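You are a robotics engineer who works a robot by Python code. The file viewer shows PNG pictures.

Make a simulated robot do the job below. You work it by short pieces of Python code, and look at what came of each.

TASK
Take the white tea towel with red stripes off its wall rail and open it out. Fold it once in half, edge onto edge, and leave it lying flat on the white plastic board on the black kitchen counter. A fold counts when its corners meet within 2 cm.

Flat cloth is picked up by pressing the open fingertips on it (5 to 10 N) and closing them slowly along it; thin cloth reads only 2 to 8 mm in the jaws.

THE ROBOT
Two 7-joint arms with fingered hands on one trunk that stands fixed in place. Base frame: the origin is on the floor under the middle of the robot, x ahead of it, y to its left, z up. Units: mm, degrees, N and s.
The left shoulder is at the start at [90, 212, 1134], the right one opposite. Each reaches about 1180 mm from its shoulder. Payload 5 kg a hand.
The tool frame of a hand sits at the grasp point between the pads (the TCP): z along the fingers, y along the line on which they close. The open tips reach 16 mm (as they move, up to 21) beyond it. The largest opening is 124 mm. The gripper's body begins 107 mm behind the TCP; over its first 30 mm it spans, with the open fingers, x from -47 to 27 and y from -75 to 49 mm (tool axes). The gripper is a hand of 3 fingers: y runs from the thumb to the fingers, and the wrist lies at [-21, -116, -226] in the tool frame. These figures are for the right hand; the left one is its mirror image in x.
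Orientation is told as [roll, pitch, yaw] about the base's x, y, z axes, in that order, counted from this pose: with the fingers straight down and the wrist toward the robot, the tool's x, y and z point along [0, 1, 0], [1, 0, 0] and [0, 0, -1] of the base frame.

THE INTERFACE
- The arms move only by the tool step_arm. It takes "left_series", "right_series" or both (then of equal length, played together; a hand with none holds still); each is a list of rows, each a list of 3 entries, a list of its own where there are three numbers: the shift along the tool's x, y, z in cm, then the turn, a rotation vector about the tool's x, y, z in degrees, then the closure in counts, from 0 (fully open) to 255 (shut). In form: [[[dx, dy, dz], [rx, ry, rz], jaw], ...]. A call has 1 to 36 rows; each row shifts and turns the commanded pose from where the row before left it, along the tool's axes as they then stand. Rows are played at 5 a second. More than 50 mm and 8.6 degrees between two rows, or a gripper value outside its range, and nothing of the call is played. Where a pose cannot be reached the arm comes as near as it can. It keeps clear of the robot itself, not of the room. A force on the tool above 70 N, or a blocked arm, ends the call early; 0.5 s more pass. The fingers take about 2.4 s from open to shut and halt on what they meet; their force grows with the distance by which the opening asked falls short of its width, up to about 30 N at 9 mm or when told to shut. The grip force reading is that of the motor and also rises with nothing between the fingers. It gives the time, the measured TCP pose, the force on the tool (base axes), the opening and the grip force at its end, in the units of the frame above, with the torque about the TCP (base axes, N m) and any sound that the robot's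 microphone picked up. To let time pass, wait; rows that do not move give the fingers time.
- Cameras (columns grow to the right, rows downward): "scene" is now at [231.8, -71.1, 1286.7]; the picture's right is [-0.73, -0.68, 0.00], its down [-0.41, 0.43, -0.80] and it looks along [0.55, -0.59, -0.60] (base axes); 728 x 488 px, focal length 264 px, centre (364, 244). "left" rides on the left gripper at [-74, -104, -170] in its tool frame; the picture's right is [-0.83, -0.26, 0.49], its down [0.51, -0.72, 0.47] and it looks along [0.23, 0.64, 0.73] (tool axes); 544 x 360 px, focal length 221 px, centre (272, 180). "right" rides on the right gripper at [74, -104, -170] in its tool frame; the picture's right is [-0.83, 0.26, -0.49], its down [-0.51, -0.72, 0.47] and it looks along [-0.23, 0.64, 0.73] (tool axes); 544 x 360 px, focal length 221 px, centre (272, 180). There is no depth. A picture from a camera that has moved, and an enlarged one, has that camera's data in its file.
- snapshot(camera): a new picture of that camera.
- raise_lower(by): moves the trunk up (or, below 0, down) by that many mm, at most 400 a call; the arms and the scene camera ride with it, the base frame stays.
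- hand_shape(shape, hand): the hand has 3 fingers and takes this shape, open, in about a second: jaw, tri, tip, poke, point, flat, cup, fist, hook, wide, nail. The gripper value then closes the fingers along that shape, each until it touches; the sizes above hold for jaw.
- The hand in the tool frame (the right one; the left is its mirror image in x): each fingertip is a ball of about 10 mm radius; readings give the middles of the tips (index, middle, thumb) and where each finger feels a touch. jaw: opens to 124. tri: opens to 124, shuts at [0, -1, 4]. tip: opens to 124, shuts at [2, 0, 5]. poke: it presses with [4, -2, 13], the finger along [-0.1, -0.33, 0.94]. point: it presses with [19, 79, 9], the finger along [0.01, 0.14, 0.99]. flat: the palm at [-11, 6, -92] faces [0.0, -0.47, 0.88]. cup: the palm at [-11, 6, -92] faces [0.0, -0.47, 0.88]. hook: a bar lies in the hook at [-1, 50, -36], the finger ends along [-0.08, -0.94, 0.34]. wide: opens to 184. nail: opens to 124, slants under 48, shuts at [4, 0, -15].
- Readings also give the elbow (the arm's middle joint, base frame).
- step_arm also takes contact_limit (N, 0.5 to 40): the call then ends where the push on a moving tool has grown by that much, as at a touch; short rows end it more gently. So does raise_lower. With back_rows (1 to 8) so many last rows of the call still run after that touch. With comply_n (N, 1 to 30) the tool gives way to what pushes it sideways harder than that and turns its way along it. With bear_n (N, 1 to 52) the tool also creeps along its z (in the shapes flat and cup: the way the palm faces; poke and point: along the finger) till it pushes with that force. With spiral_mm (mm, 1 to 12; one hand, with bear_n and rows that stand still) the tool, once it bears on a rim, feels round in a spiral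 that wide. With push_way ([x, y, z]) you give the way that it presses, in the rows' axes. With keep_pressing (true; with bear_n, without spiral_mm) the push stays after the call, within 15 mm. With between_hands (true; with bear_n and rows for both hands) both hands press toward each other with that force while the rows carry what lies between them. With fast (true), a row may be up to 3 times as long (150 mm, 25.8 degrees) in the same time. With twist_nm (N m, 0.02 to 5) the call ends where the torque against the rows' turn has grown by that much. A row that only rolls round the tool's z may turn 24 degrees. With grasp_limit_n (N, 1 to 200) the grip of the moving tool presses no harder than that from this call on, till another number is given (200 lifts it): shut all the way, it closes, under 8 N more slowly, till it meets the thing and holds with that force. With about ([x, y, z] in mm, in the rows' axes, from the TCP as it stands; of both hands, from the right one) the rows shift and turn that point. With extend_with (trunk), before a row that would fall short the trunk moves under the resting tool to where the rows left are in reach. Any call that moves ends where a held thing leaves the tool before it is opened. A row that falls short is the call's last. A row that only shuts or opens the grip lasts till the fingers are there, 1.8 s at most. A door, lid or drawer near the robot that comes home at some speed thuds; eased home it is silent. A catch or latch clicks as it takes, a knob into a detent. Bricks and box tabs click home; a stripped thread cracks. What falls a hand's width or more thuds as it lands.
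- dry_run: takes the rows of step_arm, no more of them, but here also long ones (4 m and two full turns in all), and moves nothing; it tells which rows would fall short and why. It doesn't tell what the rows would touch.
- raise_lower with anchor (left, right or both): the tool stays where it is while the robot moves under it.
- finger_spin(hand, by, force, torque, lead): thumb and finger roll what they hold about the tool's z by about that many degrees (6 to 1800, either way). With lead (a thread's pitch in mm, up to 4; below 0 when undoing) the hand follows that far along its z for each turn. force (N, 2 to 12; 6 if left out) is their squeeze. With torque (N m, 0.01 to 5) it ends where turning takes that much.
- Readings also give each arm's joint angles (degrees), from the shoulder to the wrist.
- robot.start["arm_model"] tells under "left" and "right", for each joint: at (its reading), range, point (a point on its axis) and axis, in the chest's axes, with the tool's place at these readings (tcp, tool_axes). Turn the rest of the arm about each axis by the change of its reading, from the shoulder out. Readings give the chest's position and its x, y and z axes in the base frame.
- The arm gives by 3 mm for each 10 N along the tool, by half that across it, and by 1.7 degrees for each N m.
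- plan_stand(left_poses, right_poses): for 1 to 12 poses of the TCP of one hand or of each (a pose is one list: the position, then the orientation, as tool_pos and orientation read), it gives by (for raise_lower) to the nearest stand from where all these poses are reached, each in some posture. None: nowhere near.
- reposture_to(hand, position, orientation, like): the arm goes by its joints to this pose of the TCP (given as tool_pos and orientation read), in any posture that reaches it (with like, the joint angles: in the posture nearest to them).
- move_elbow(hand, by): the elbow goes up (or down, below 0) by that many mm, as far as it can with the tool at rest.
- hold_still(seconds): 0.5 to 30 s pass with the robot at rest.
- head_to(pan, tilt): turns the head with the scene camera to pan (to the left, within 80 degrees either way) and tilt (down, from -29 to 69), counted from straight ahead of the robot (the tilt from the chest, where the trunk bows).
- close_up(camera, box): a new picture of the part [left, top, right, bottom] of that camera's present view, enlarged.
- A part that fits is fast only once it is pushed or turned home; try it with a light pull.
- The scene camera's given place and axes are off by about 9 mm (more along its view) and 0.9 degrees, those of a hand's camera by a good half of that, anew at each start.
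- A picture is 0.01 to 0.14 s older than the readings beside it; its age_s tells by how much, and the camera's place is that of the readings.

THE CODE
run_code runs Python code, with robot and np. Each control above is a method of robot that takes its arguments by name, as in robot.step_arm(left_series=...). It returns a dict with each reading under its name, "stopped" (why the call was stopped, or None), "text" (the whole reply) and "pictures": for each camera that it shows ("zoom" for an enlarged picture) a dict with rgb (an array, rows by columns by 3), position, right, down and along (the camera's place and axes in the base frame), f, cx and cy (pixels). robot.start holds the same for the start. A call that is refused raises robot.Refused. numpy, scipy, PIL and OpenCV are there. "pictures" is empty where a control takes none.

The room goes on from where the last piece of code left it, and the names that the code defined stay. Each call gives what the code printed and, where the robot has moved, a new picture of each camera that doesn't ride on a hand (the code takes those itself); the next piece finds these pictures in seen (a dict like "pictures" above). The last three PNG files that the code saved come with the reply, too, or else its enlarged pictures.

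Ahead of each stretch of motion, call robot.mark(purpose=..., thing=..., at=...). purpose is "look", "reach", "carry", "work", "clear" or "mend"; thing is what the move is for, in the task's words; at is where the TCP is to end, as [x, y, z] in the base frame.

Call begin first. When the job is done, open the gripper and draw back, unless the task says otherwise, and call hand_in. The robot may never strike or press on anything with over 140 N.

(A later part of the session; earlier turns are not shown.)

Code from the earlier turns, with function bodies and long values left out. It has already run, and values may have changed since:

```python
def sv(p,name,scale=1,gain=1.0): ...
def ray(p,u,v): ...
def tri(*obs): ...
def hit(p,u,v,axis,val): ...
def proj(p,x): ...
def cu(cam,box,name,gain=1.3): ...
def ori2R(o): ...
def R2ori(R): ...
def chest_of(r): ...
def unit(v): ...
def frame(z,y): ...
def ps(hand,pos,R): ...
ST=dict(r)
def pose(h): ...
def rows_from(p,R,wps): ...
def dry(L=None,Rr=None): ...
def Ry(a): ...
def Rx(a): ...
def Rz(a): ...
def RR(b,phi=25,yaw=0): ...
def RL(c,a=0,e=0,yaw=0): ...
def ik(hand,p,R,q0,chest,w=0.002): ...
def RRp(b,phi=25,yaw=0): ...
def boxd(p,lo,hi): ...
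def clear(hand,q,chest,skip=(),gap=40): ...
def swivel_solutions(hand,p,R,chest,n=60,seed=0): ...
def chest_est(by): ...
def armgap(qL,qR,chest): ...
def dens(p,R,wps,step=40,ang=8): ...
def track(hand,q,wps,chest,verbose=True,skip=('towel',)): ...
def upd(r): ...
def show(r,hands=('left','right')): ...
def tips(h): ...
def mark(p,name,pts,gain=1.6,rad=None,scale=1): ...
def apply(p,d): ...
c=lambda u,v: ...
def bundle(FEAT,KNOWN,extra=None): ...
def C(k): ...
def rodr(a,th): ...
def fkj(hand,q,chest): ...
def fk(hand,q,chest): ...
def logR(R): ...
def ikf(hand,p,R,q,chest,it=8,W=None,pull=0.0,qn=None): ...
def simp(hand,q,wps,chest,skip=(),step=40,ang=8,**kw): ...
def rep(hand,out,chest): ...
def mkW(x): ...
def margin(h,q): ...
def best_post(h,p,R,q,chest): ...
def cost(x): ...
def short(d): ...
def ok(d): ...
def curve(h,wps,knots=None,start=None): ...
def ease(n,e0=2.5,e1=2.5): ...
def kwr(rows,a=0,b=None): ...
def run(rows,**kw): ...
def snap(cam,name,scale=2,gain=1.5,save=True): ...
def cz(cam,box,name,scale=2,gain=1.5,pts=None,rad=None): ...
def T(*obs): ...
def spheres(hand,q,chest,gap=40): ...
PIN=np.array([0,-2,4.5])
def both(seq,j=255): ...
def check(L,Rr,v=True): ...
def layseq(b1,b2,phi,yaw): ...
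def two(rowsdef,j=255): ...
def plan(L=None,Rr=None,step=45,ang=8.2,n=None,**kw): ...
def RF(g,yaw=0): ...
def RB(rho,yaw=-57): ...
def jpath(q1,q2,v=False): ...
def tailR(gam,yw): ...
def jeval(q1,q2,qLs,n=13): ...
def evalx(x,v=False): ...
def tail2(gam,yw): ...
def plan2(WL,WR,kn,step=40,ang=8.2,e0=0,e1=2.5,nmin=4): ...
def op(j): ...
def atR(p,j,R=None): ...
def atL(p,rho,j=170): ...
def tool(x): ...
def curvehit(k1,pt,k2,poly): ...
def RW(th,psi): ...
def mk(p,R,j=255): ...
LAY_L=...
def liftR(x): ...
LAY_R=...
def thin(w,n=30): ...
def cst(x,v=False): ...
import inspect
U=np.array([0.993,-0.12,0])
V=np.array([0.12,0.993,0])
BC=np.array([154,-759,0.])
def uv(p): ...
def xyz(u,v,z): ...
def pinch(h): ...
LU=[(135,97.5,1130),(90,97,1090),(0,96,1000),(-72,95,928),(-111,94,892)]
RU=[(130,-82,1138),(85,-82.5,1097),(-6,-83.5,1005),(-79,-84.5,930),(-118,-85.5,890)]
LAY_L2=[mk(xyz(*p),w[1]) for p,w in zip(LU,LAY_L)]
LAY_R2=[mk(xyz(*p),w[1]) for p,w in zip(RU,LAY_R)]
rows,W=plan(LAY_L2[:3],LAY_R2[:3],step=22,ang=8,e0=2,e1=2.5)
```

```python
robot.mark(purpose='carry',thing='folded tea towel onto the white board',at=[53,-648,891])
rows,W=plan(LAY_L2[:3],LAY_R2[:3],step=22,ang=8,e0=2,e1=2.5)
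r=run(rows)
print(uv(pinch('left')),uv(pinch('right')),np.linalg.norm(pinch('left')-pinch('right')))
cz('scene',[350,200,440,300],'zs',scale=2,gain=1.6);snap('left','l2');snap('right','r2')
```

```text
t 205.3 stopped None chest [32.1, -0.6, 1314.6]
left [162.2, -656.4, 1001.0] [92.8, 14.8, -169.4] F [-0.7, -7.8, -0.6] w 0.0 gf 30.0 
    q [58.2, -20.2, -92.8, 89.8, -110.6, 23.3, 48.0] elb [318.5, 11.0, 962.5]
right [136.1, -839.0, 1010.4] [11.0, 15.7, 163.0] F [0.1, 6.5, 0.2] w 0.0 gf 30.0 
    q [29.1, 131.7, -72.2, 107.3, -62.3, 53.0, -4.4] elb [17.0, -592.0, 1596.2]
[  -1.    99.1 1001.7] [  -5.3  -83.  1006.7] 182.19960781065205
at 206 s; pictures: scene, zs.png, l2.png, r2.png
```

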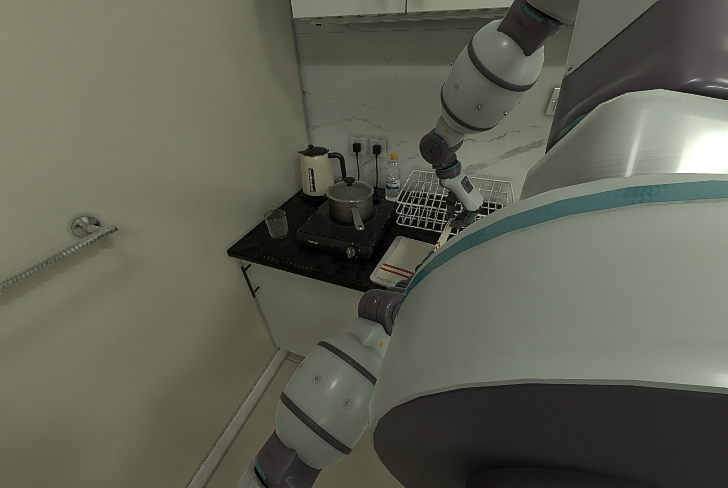

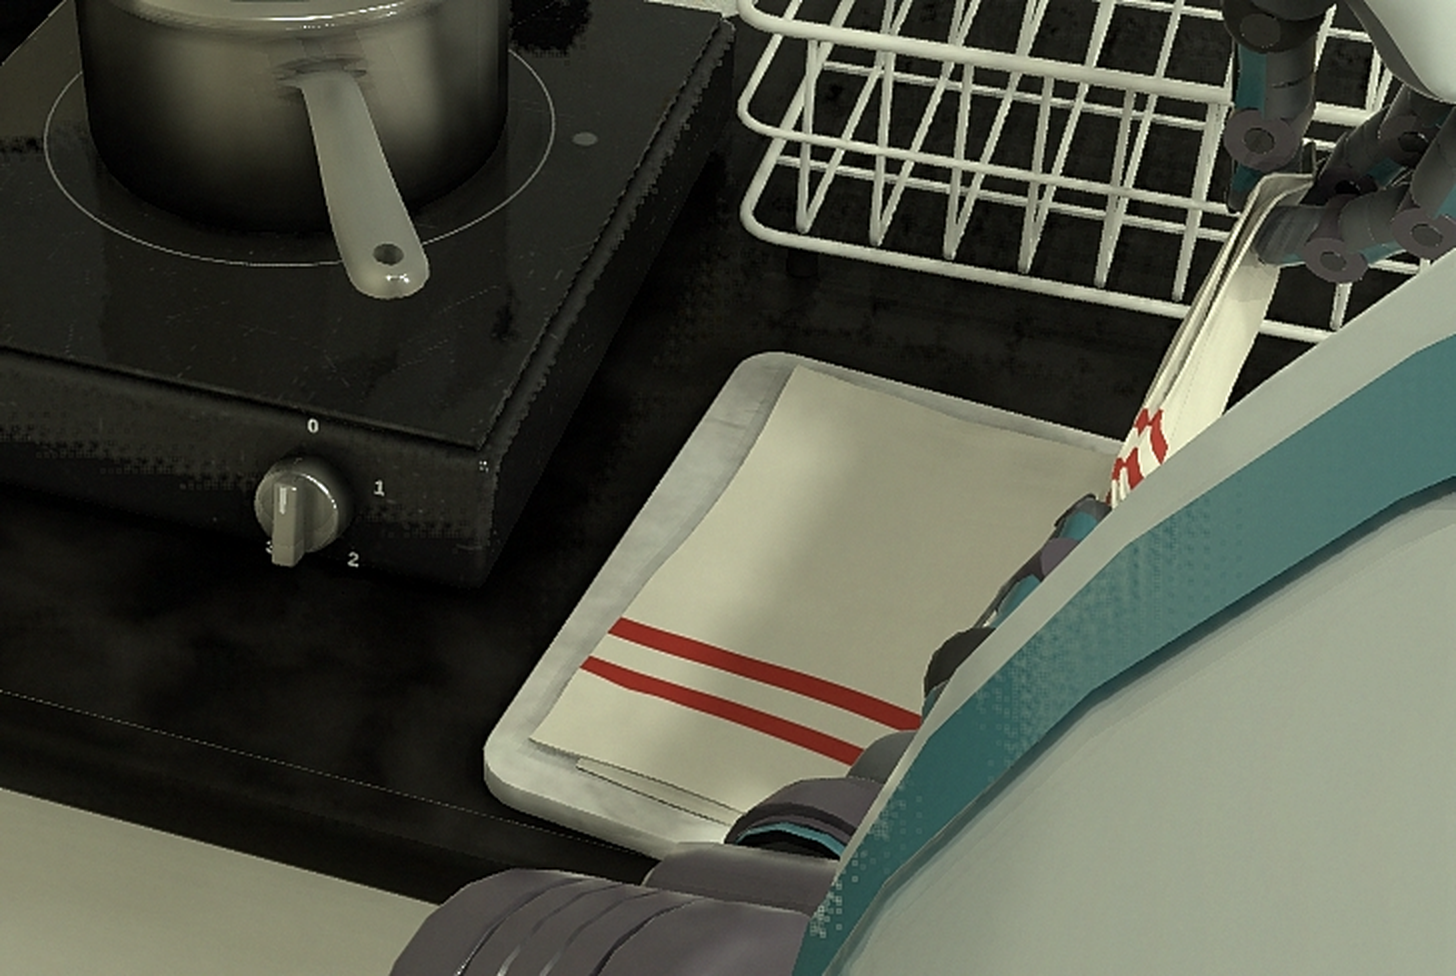

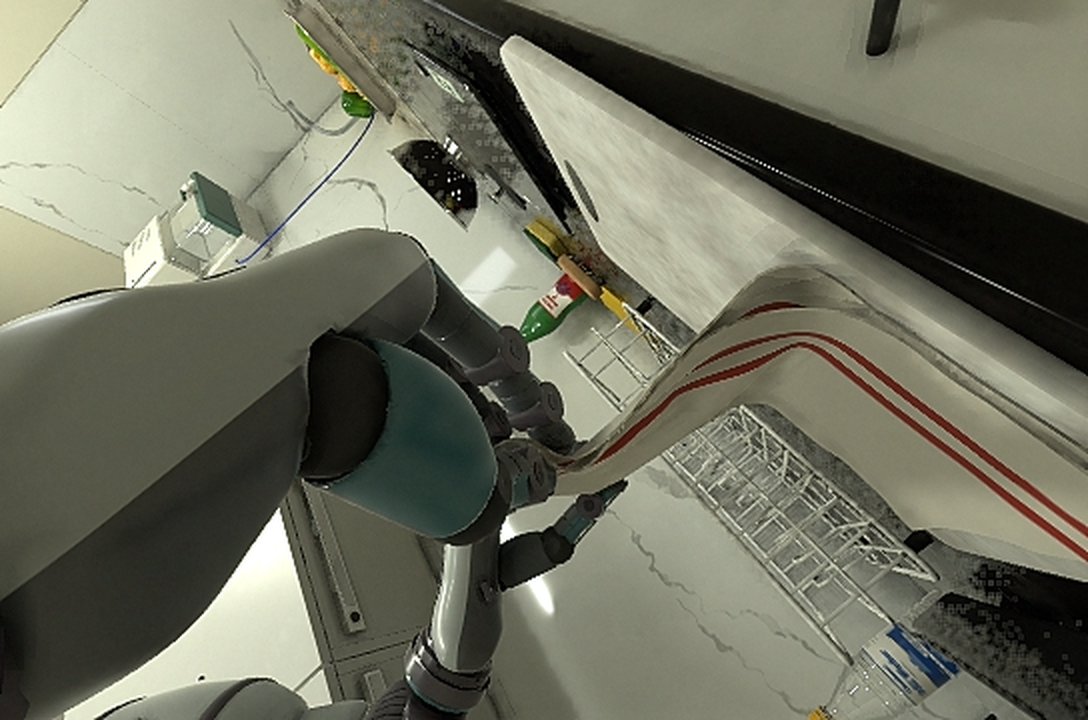

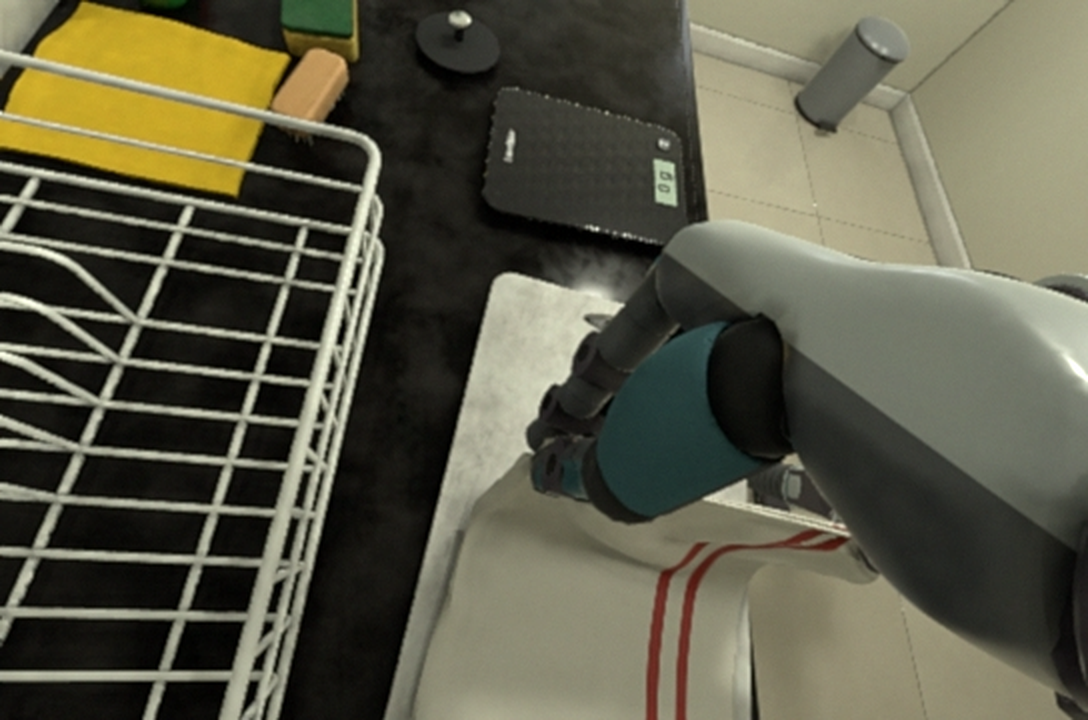

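```python
for n,p,z in [('top',(530,740),866),('under',(577,767),862),('fold',(800,367),866),('foldmid',(1100,465),866),('topedge',(740,812),866),('underedge',(722,822),862),('b',(487,750),860),('b',(740,368),860),('b',(820,360),860),('b',(1110,440),860),('b',(650,846),860),('b',(530,797),860)]:
    print(n,uv(hit(C('zs'),p[0]/2,p[1]/2,2,z)))
cz('scene',[365,265,405,295],'zs2',scale=2,gain=1.6)
cz('left',[360,100,544,260],'zl',scale=2,gain=1.7)
```

```text
top [171.1 112.9 866. ]
under [154.  113.6 862. ]
fold [ 165.1 -116.1  866. ]
foldmid [  45.2 -107.2  866. ]
topedge [ 98.2 112.5 866. ]
underedge [102.9 115.4 862. ]
b [184.4 117.7 860. ]
b [ 188.3 -113.2  860. ]
b [ 162.2 -131.6  860. ]
b [  47.3 -131.1  860. ]
b [119.9 133.  860. ]
b [162.6 130.6 860. ]
at 206 s; pictures: zs2.png, zl.png
```

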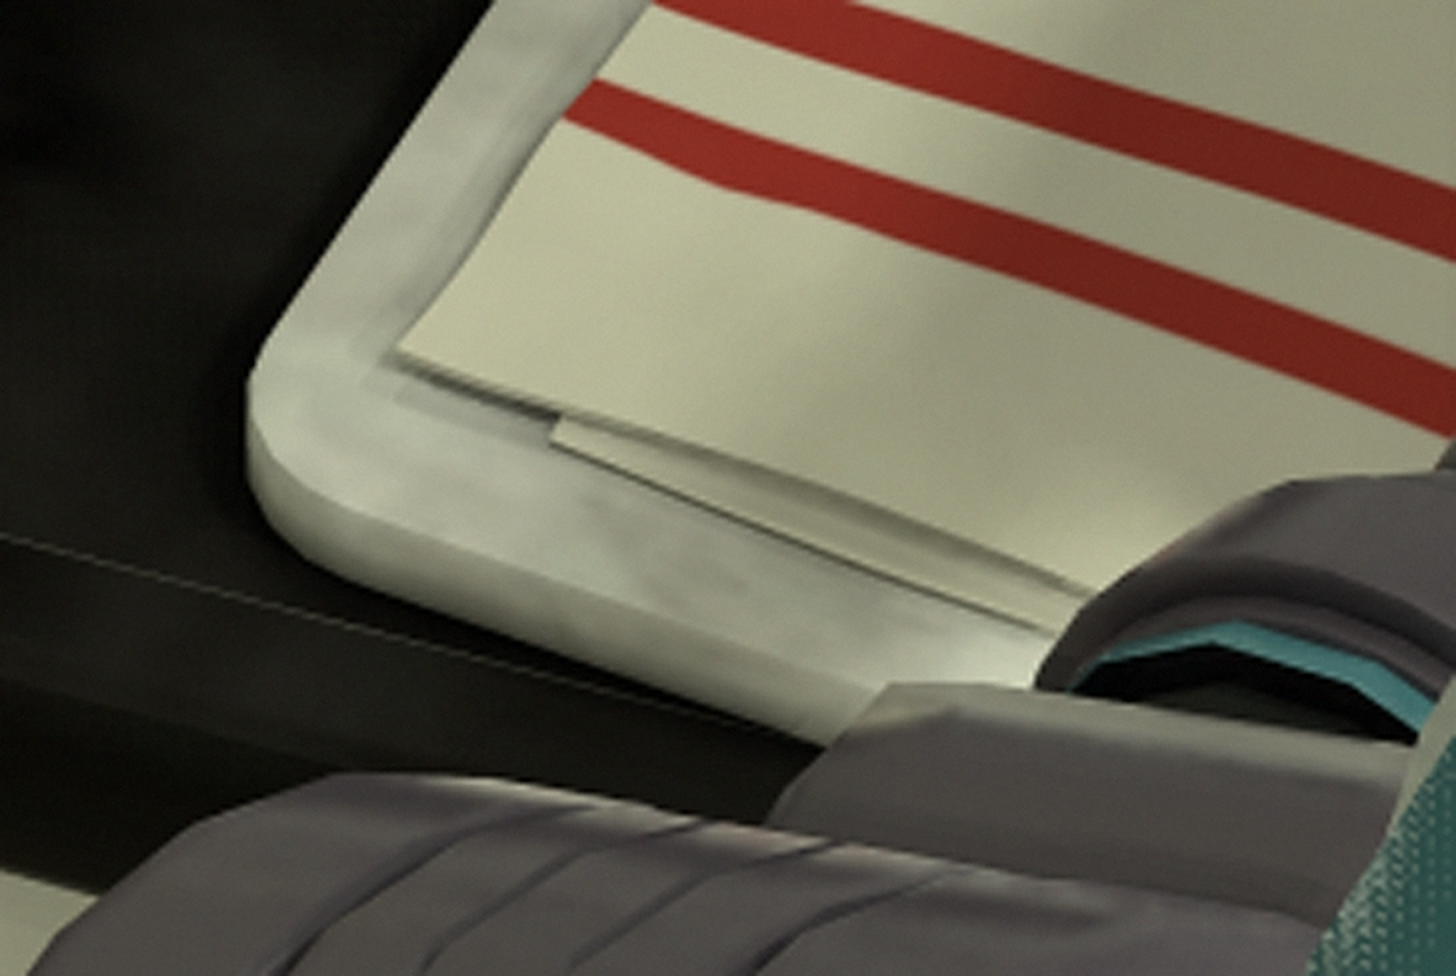

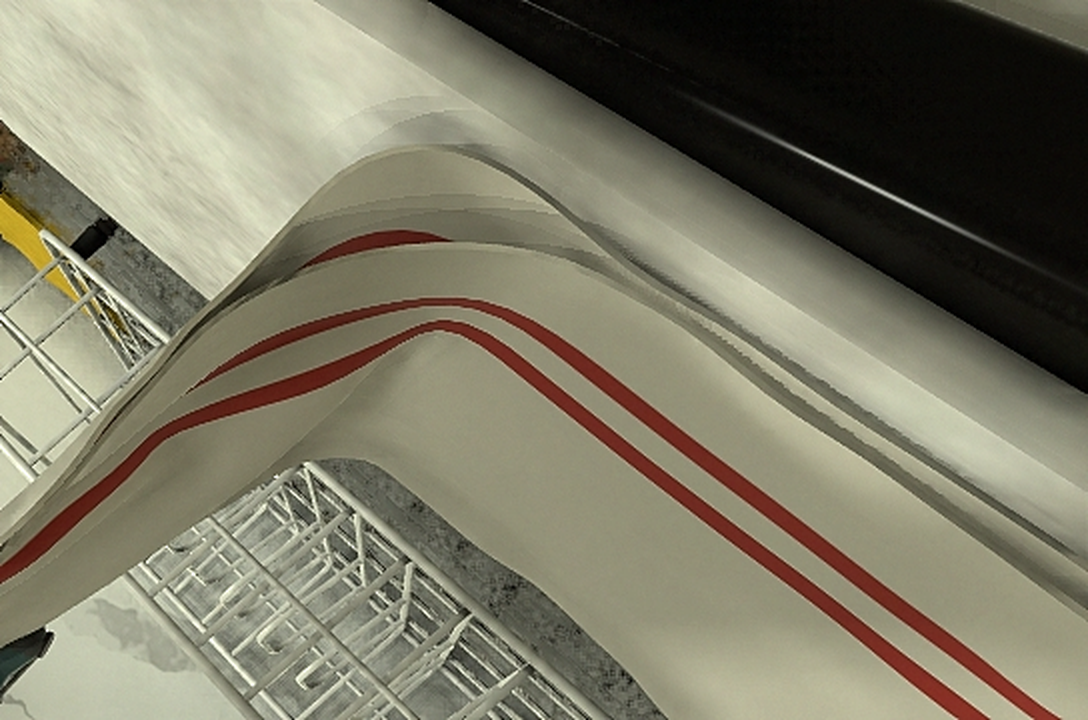

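```python
LU=[(-74,93.5,932),(-112,93,899)]
RU=[(-80,-83.5,934),(-119,-84,897)]
L3=[mk(xyz(*p),w[1]) for p,w in zip(LU,LAY_L[3:])]
R3=[mk(xyz(*p),w[1]) for p,w in zip(RU,LAY_R[3:])]
rows,W=plan(L3,R3,step=20,ang=8,e0=2,e1=3)
d=robot.dry_run(**kwr(rows));print(len(rows['left']),d['text'][:500])
assert 'every row is in reach' in d['text']
r=run(rows)
print(uv(pinch('left')),uv(pinch('right')),np.linalg.norm(pinch('left')-pinch('right')))
print(tips('left'),tips('right'))
cz('scene',[350,200,440,300],'zs',scale=2,gain=1.6);snap('left','l3');snap('right','r3')
```

```text
11 every row is in reach
left fingertips at the last pose, as now bent (base frame): [[57.0, -651.0, 882.0], [41.0, -656.0, 906.0], [60.0, -650.0, 902.0]]
right fingertips at the last pose, as now bent (base frame): [[18.0, -839.0, 893.0], [27.0, -819.0, 892.0], [32.0, -834.0, 902.0]]
t 208.4 stopped None chest [32.9, -0.3, 1314.5]
left [53.7, -647.7, 895.3] [83.8, 30.6, -176.9] F [-0.7, -3.5, -0.2] w 0.0 gf 30.1 
    q [36.7, -21.2, -93.1, 88.3, -136.0, 44.2, 41.4] elb [170.1, 3.7, 891.7]
right [22.5, -827.4, 899.3] [8.5, 33.5, 162.5] F [-0.8, 3.3, -0.9] w 0.0 gf 30.1 
    q [43.6, 128.5, -102.2, 111.1, -65.9, 20.3, -12.7] elb [-62.0, -608.5, 1553.6]
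[-110.2   94.4  895.9] [-118.4  -85.1  896.7] 179.68296443113465
[array([  57.72610473, -649.62764586,  881.80279058]), array([  41.56803872, -654.24970599,  904.59606728]), array([  60.29061069, -649.56363095,  900.25486936])] [array([  16.92501536, -837.86004081,  892.79714735]), array([  26.66087398, -817.68039304,  891.92257712]), array([  32.00815102, -832.20504626,  901.35343483])]
at 212 s; pictures: scene, zs.png, l3.png, r3.png
```

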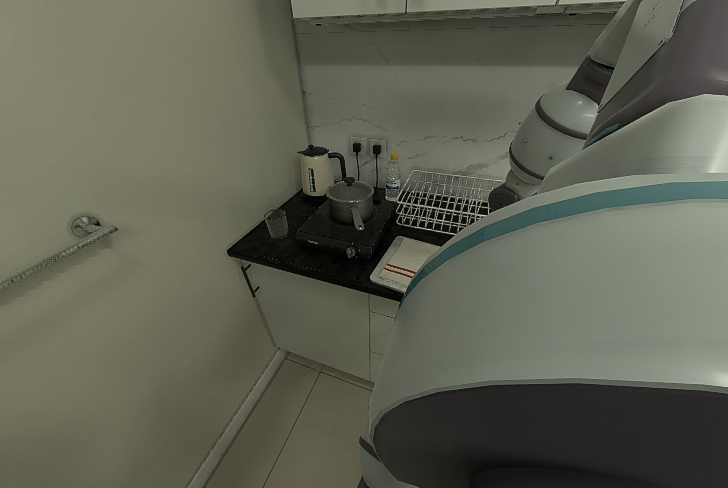

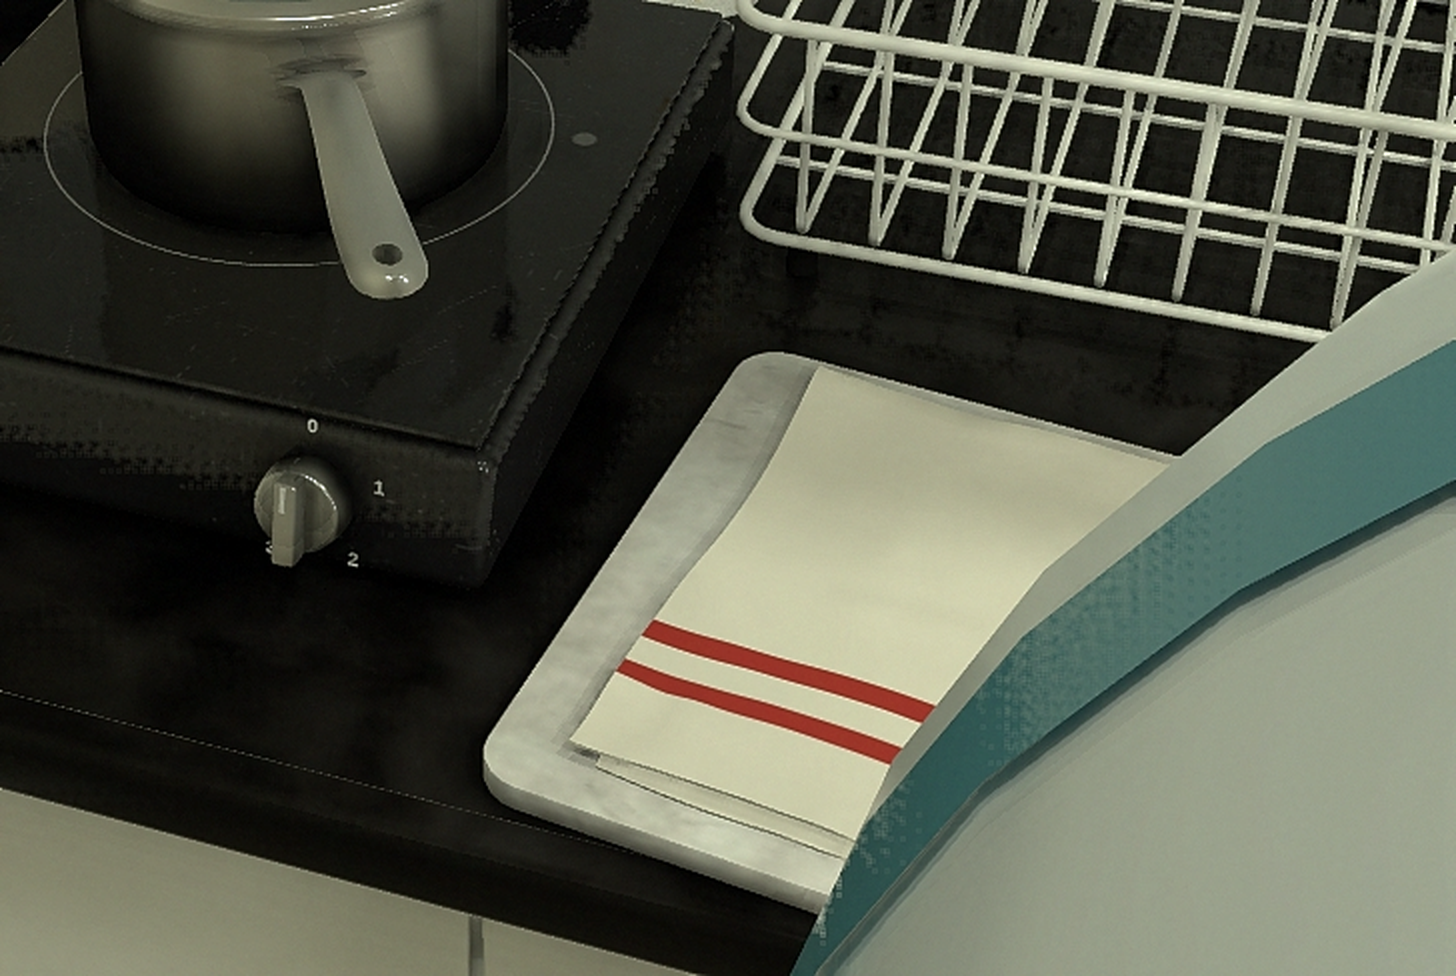

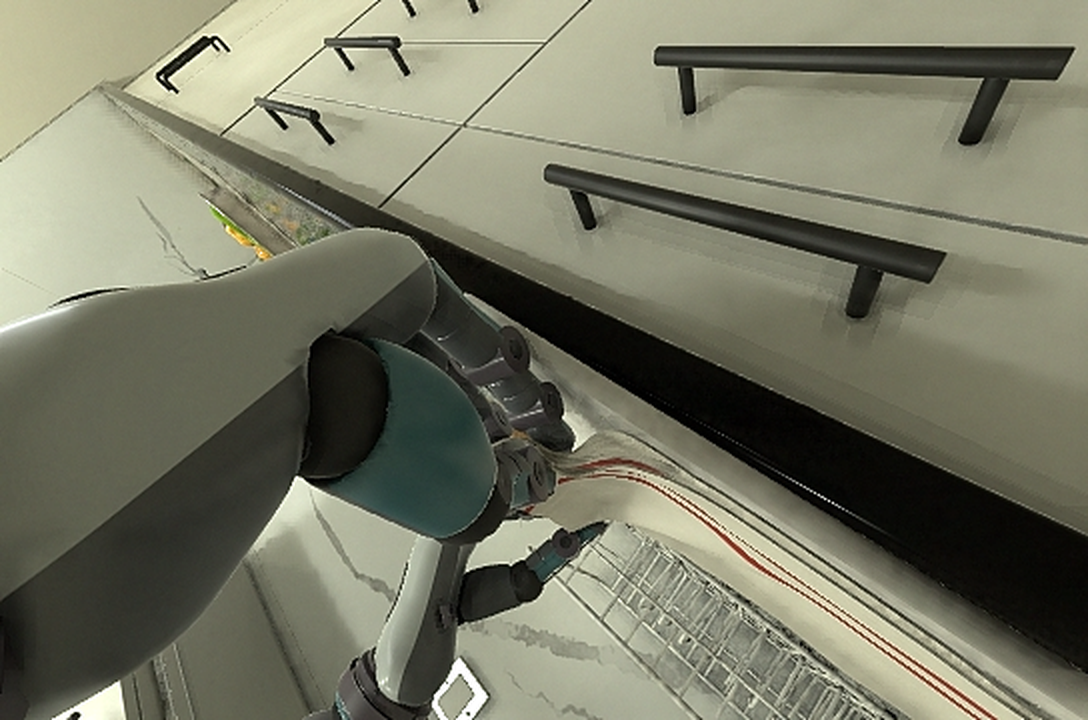

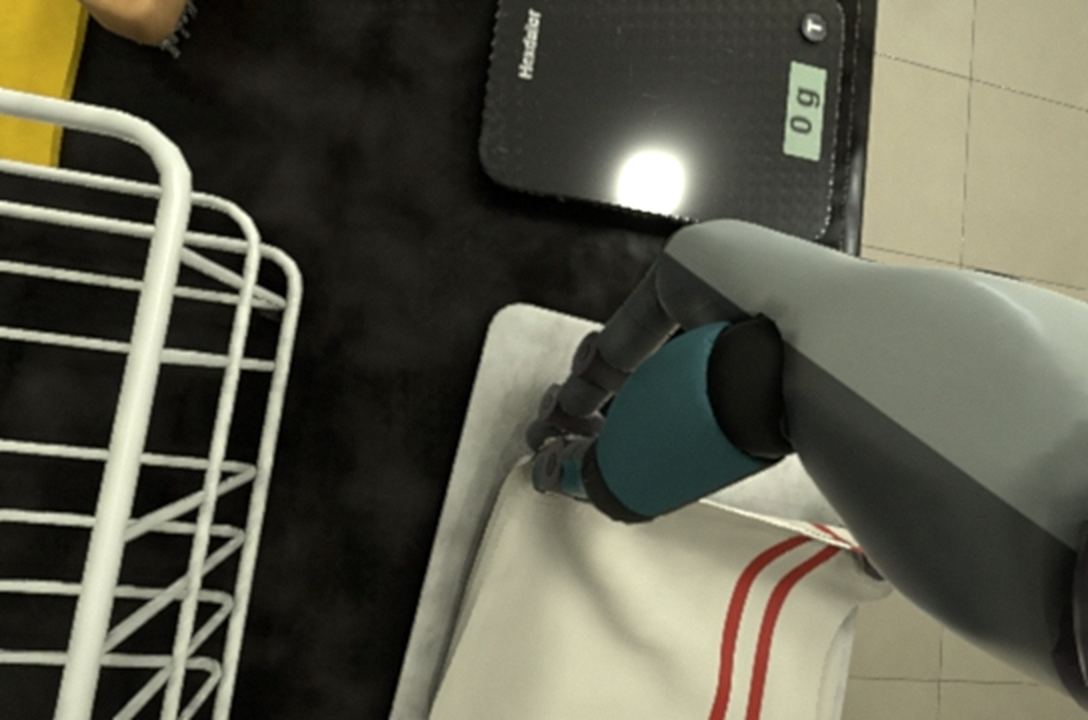

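```python
for n,p,z in [('top',(570,741),868),('under',(597,764),862),('fold',(818,367),872),('foldmid',(1160,463),872),('topedge',(850,836),866),('underedge',(840,856),862),('b',(487,750),860),('b',(740,368),860),('b',(1170,456),860),('b',(826,895),860),('b',(530,797),860)]:
    print(n,uv(hit(C('zs'),p[0]/2,p[1]/2,2,z)))
for n,p,z in [('fold',(432,715),868),('fold',(470,580),870),('b',(392,715),860),('b',(490,325),860),('open',(840,715),865),('open',(857,612),865),('openb',(857,650),860)]:
    print(n,uv(hit(C('r3'),p[0]/2,p[1]/2,2,z)))
cz('left',[230,180,390,300],'zl',scale=2,gain=1.7)
cz('right',[320,230,500,360],'zr',scale=2,gain=1.5)
cz('right',[220,170,340,270],'zr2',scale=2,gain=1.7)
```

```text
top [158.3 109.2 868. ]
under [148.5 109.3 862. ]
fold [ 156.1 -111.4  872. ]
foldmid [  24.5 -110.1  872. ]
topedge [ 63.6 106.8 866. ]
underedge [ 64.5 112.5 862. ]
b [184.1 117.6 860. ]
b [ 188.  -113.2  860. ]
b [  24.5 -131.3  860. ]
b [ 63.3 127.6 860. ]
b [162.4 130.4 860. ]
fold [  24.8 -108.9  868. ]
fold [ -43.5 -107.4  870. ]
b [  33.  -128.2  860. ]
b [-175.8 -131.2  860. ]
open [ -5.9 125.2 865. ]
open [-65.3 125.  865. ]
openb [-41.8 134.7 860. ]
at 217 s; pictures: zl.png, zr.png, zr2.png
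```

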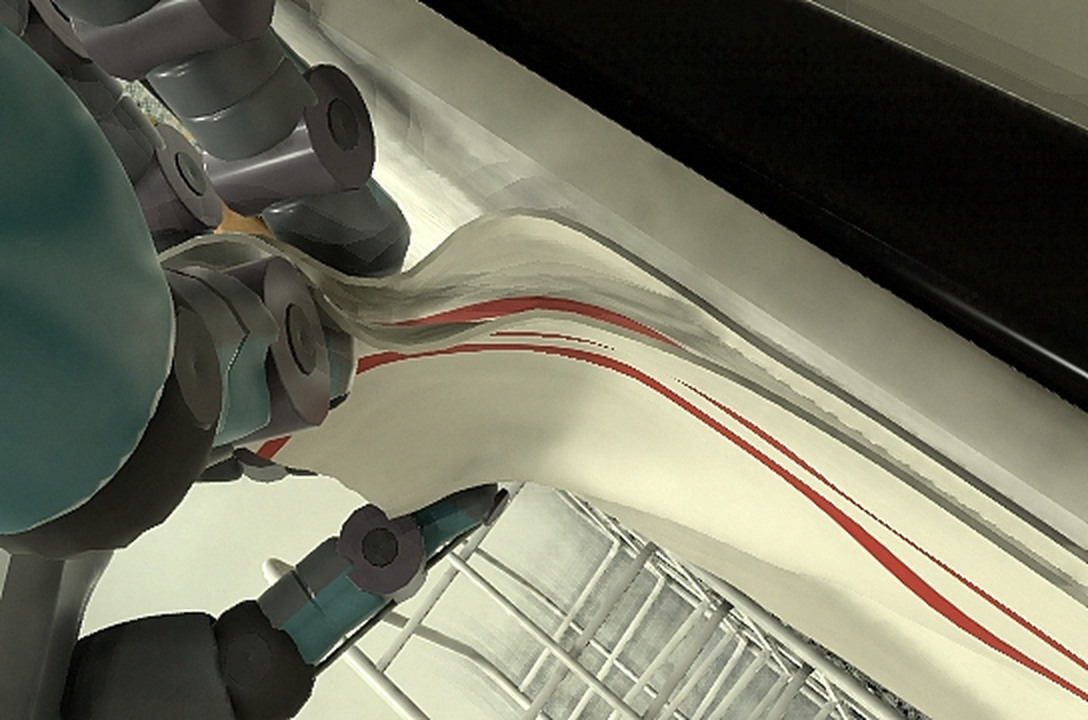

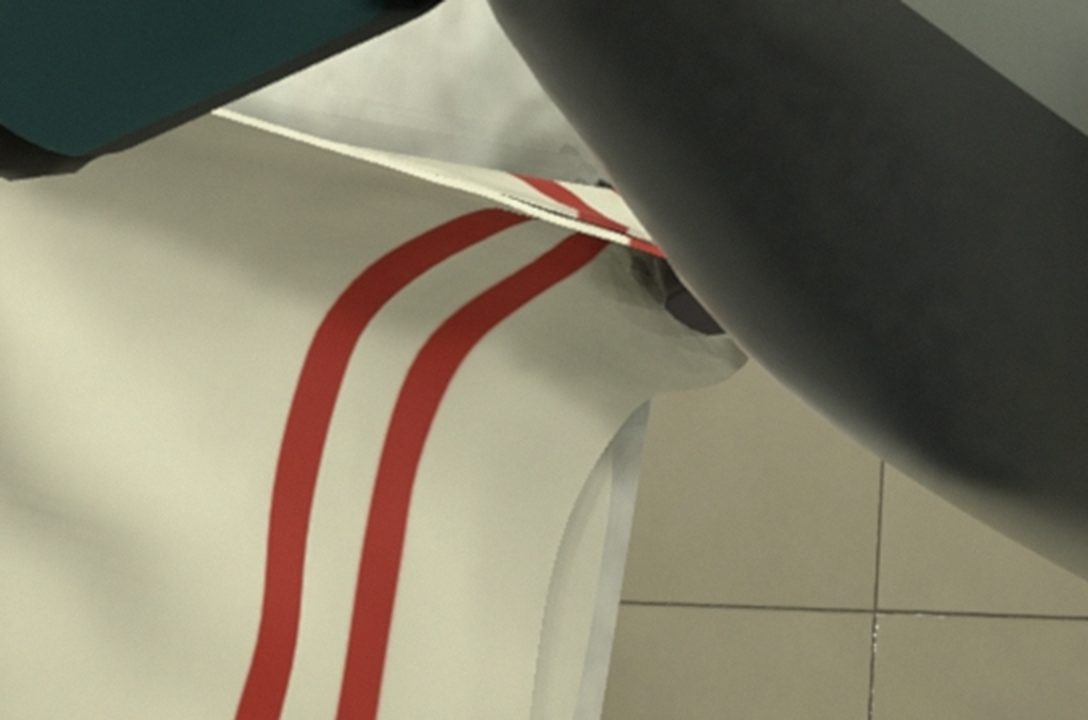

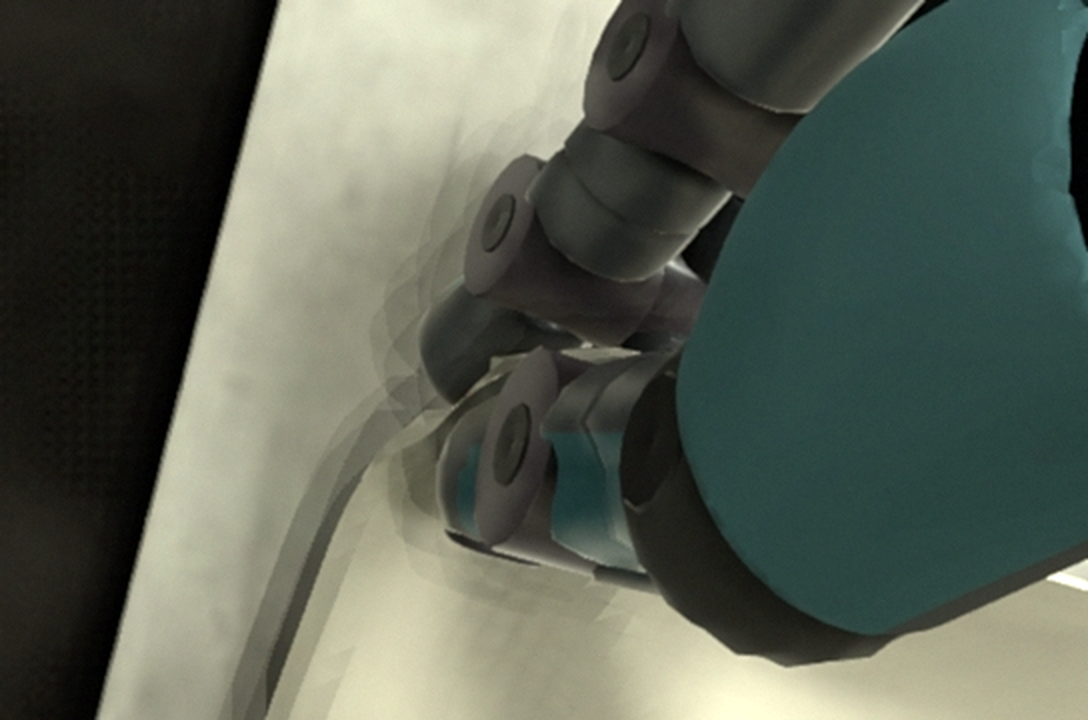

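```python
RLc=pose('left')[1];RRc=pose('right')[1]
L4=[mk(xyz(-120,90.5,891),LAY_L[4][1])];R4=[mk(xyz(-128,-87.5,889.5),LAY_R[4][1])]
rows,W=plan(L4,R4,step=5,ang=8,n=4,e0=1,e1=1.5)
print(len(rows['left']));check(L4,R4)
for h in('left','right'): print([ (j['range']) for j in robot.start['arm_model'][h]['joints']] if 'joints' in robot.start['arm_model'][h] else robot.start['arm_model'][h].keys())
```

```text
4
   l [  43. -650.  890.] [  36.  -21.  -94.   88. -137.   44.   42.] err 0 elb [163.   4. 890.] (5, 'board', 18)
   r [  13. -829.  892.] [  45.  128. -104.  110.  -65.   20.  -14.] err 0 elb [ -68. -611. 1546.] (9, 'board', 16)
[(117, 16, 12)]
every row is in reach
dict_keys(['at', 'range', 'point', 'axis', 'slides', 'tcp', 'tool_axes'])
dict_keys(['at', 'range', 'point', 'axis', 'slides', 'tcp', 'tool_axes'])
at 220 s; pictures: scene
```

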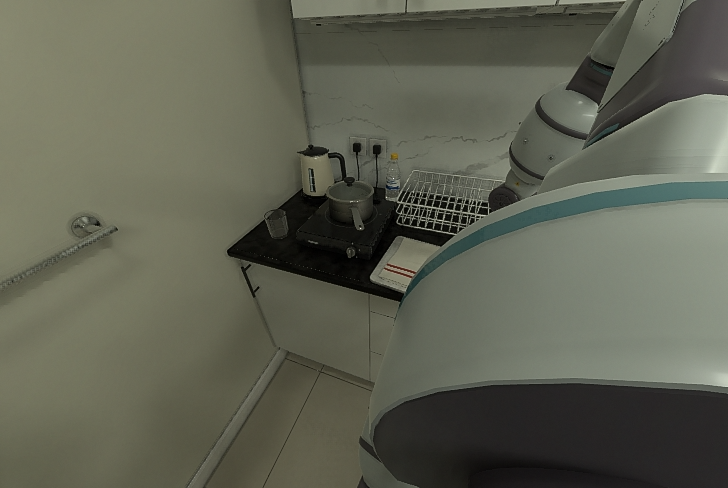

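```python
L4=[mk(xyz(-120,90.5,893),LAY_L[4][1])];R4=[mk(xyz(-128,-87.5,890.5),LAY_R[4][1])]
rows,W=plan(L4,R4,step=5,ang=8,n=4,e0=1,e1=1.5)
r=run(rows)
print(uv(pinch('left')),uv(pinch('right')),np.linalg.norm(pinch('left')-pinch('right')))
print(robot.start['arm_model']['left']['range'],robot.start['arm_model']['right']['range'])
cz('scene',[350,200,440,300],'zs',scale=2,gain=1.6);cz('left',[230,180,390,300],'zl',scale=2,gain=1.7);snap('right','r4')
```

```text
t 225.1 stopped None chest [32.8, -0.2, 1314.5]
left [43.3, -652.2, 896.2] [83.7, 30.6, -176.4] F [0.6, -1.6, 0.4] w 0.0 gf 14.2 
    q [35.4, -21.7, -93.6, 88.0, -138.1, 44.1, 42.4] elb [161.7, -1.4, 888.6]
right [13.8, -830.0, 893.4] [8.2, 33.7, 162.0] F [-0.5, 2.7, -0.2] w 0.0 gf 29.9 
    q [45.3, 128.2, -104.2, 110.3, -65.0, 19.9, -14.2] elb [-69.3, -609.3, 1549.4]
left_touch [[-25.7, 32.8, -34.3], None, None]
[-120.    88.7  896.8] [-126.8  -88.8  890.8] 177.67300179874343
[[-66.0, 170.0], [-23.0, 147.0], [-147.0, 147.0], [2.0, 144.0], [-164.0, 164.0], [-115.0, 115.0], [-172.0, 172.0]] [[-66.0, 170.0], [-23.0, 147.0], [-147.0, 147.0], [2.0, 144.0], [-164.0, 164.0], [-115.0, 115.0], [-172.0, 172.0]]
at 228 s; pictures: scene, zs.png, zl.png, r4.png
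```

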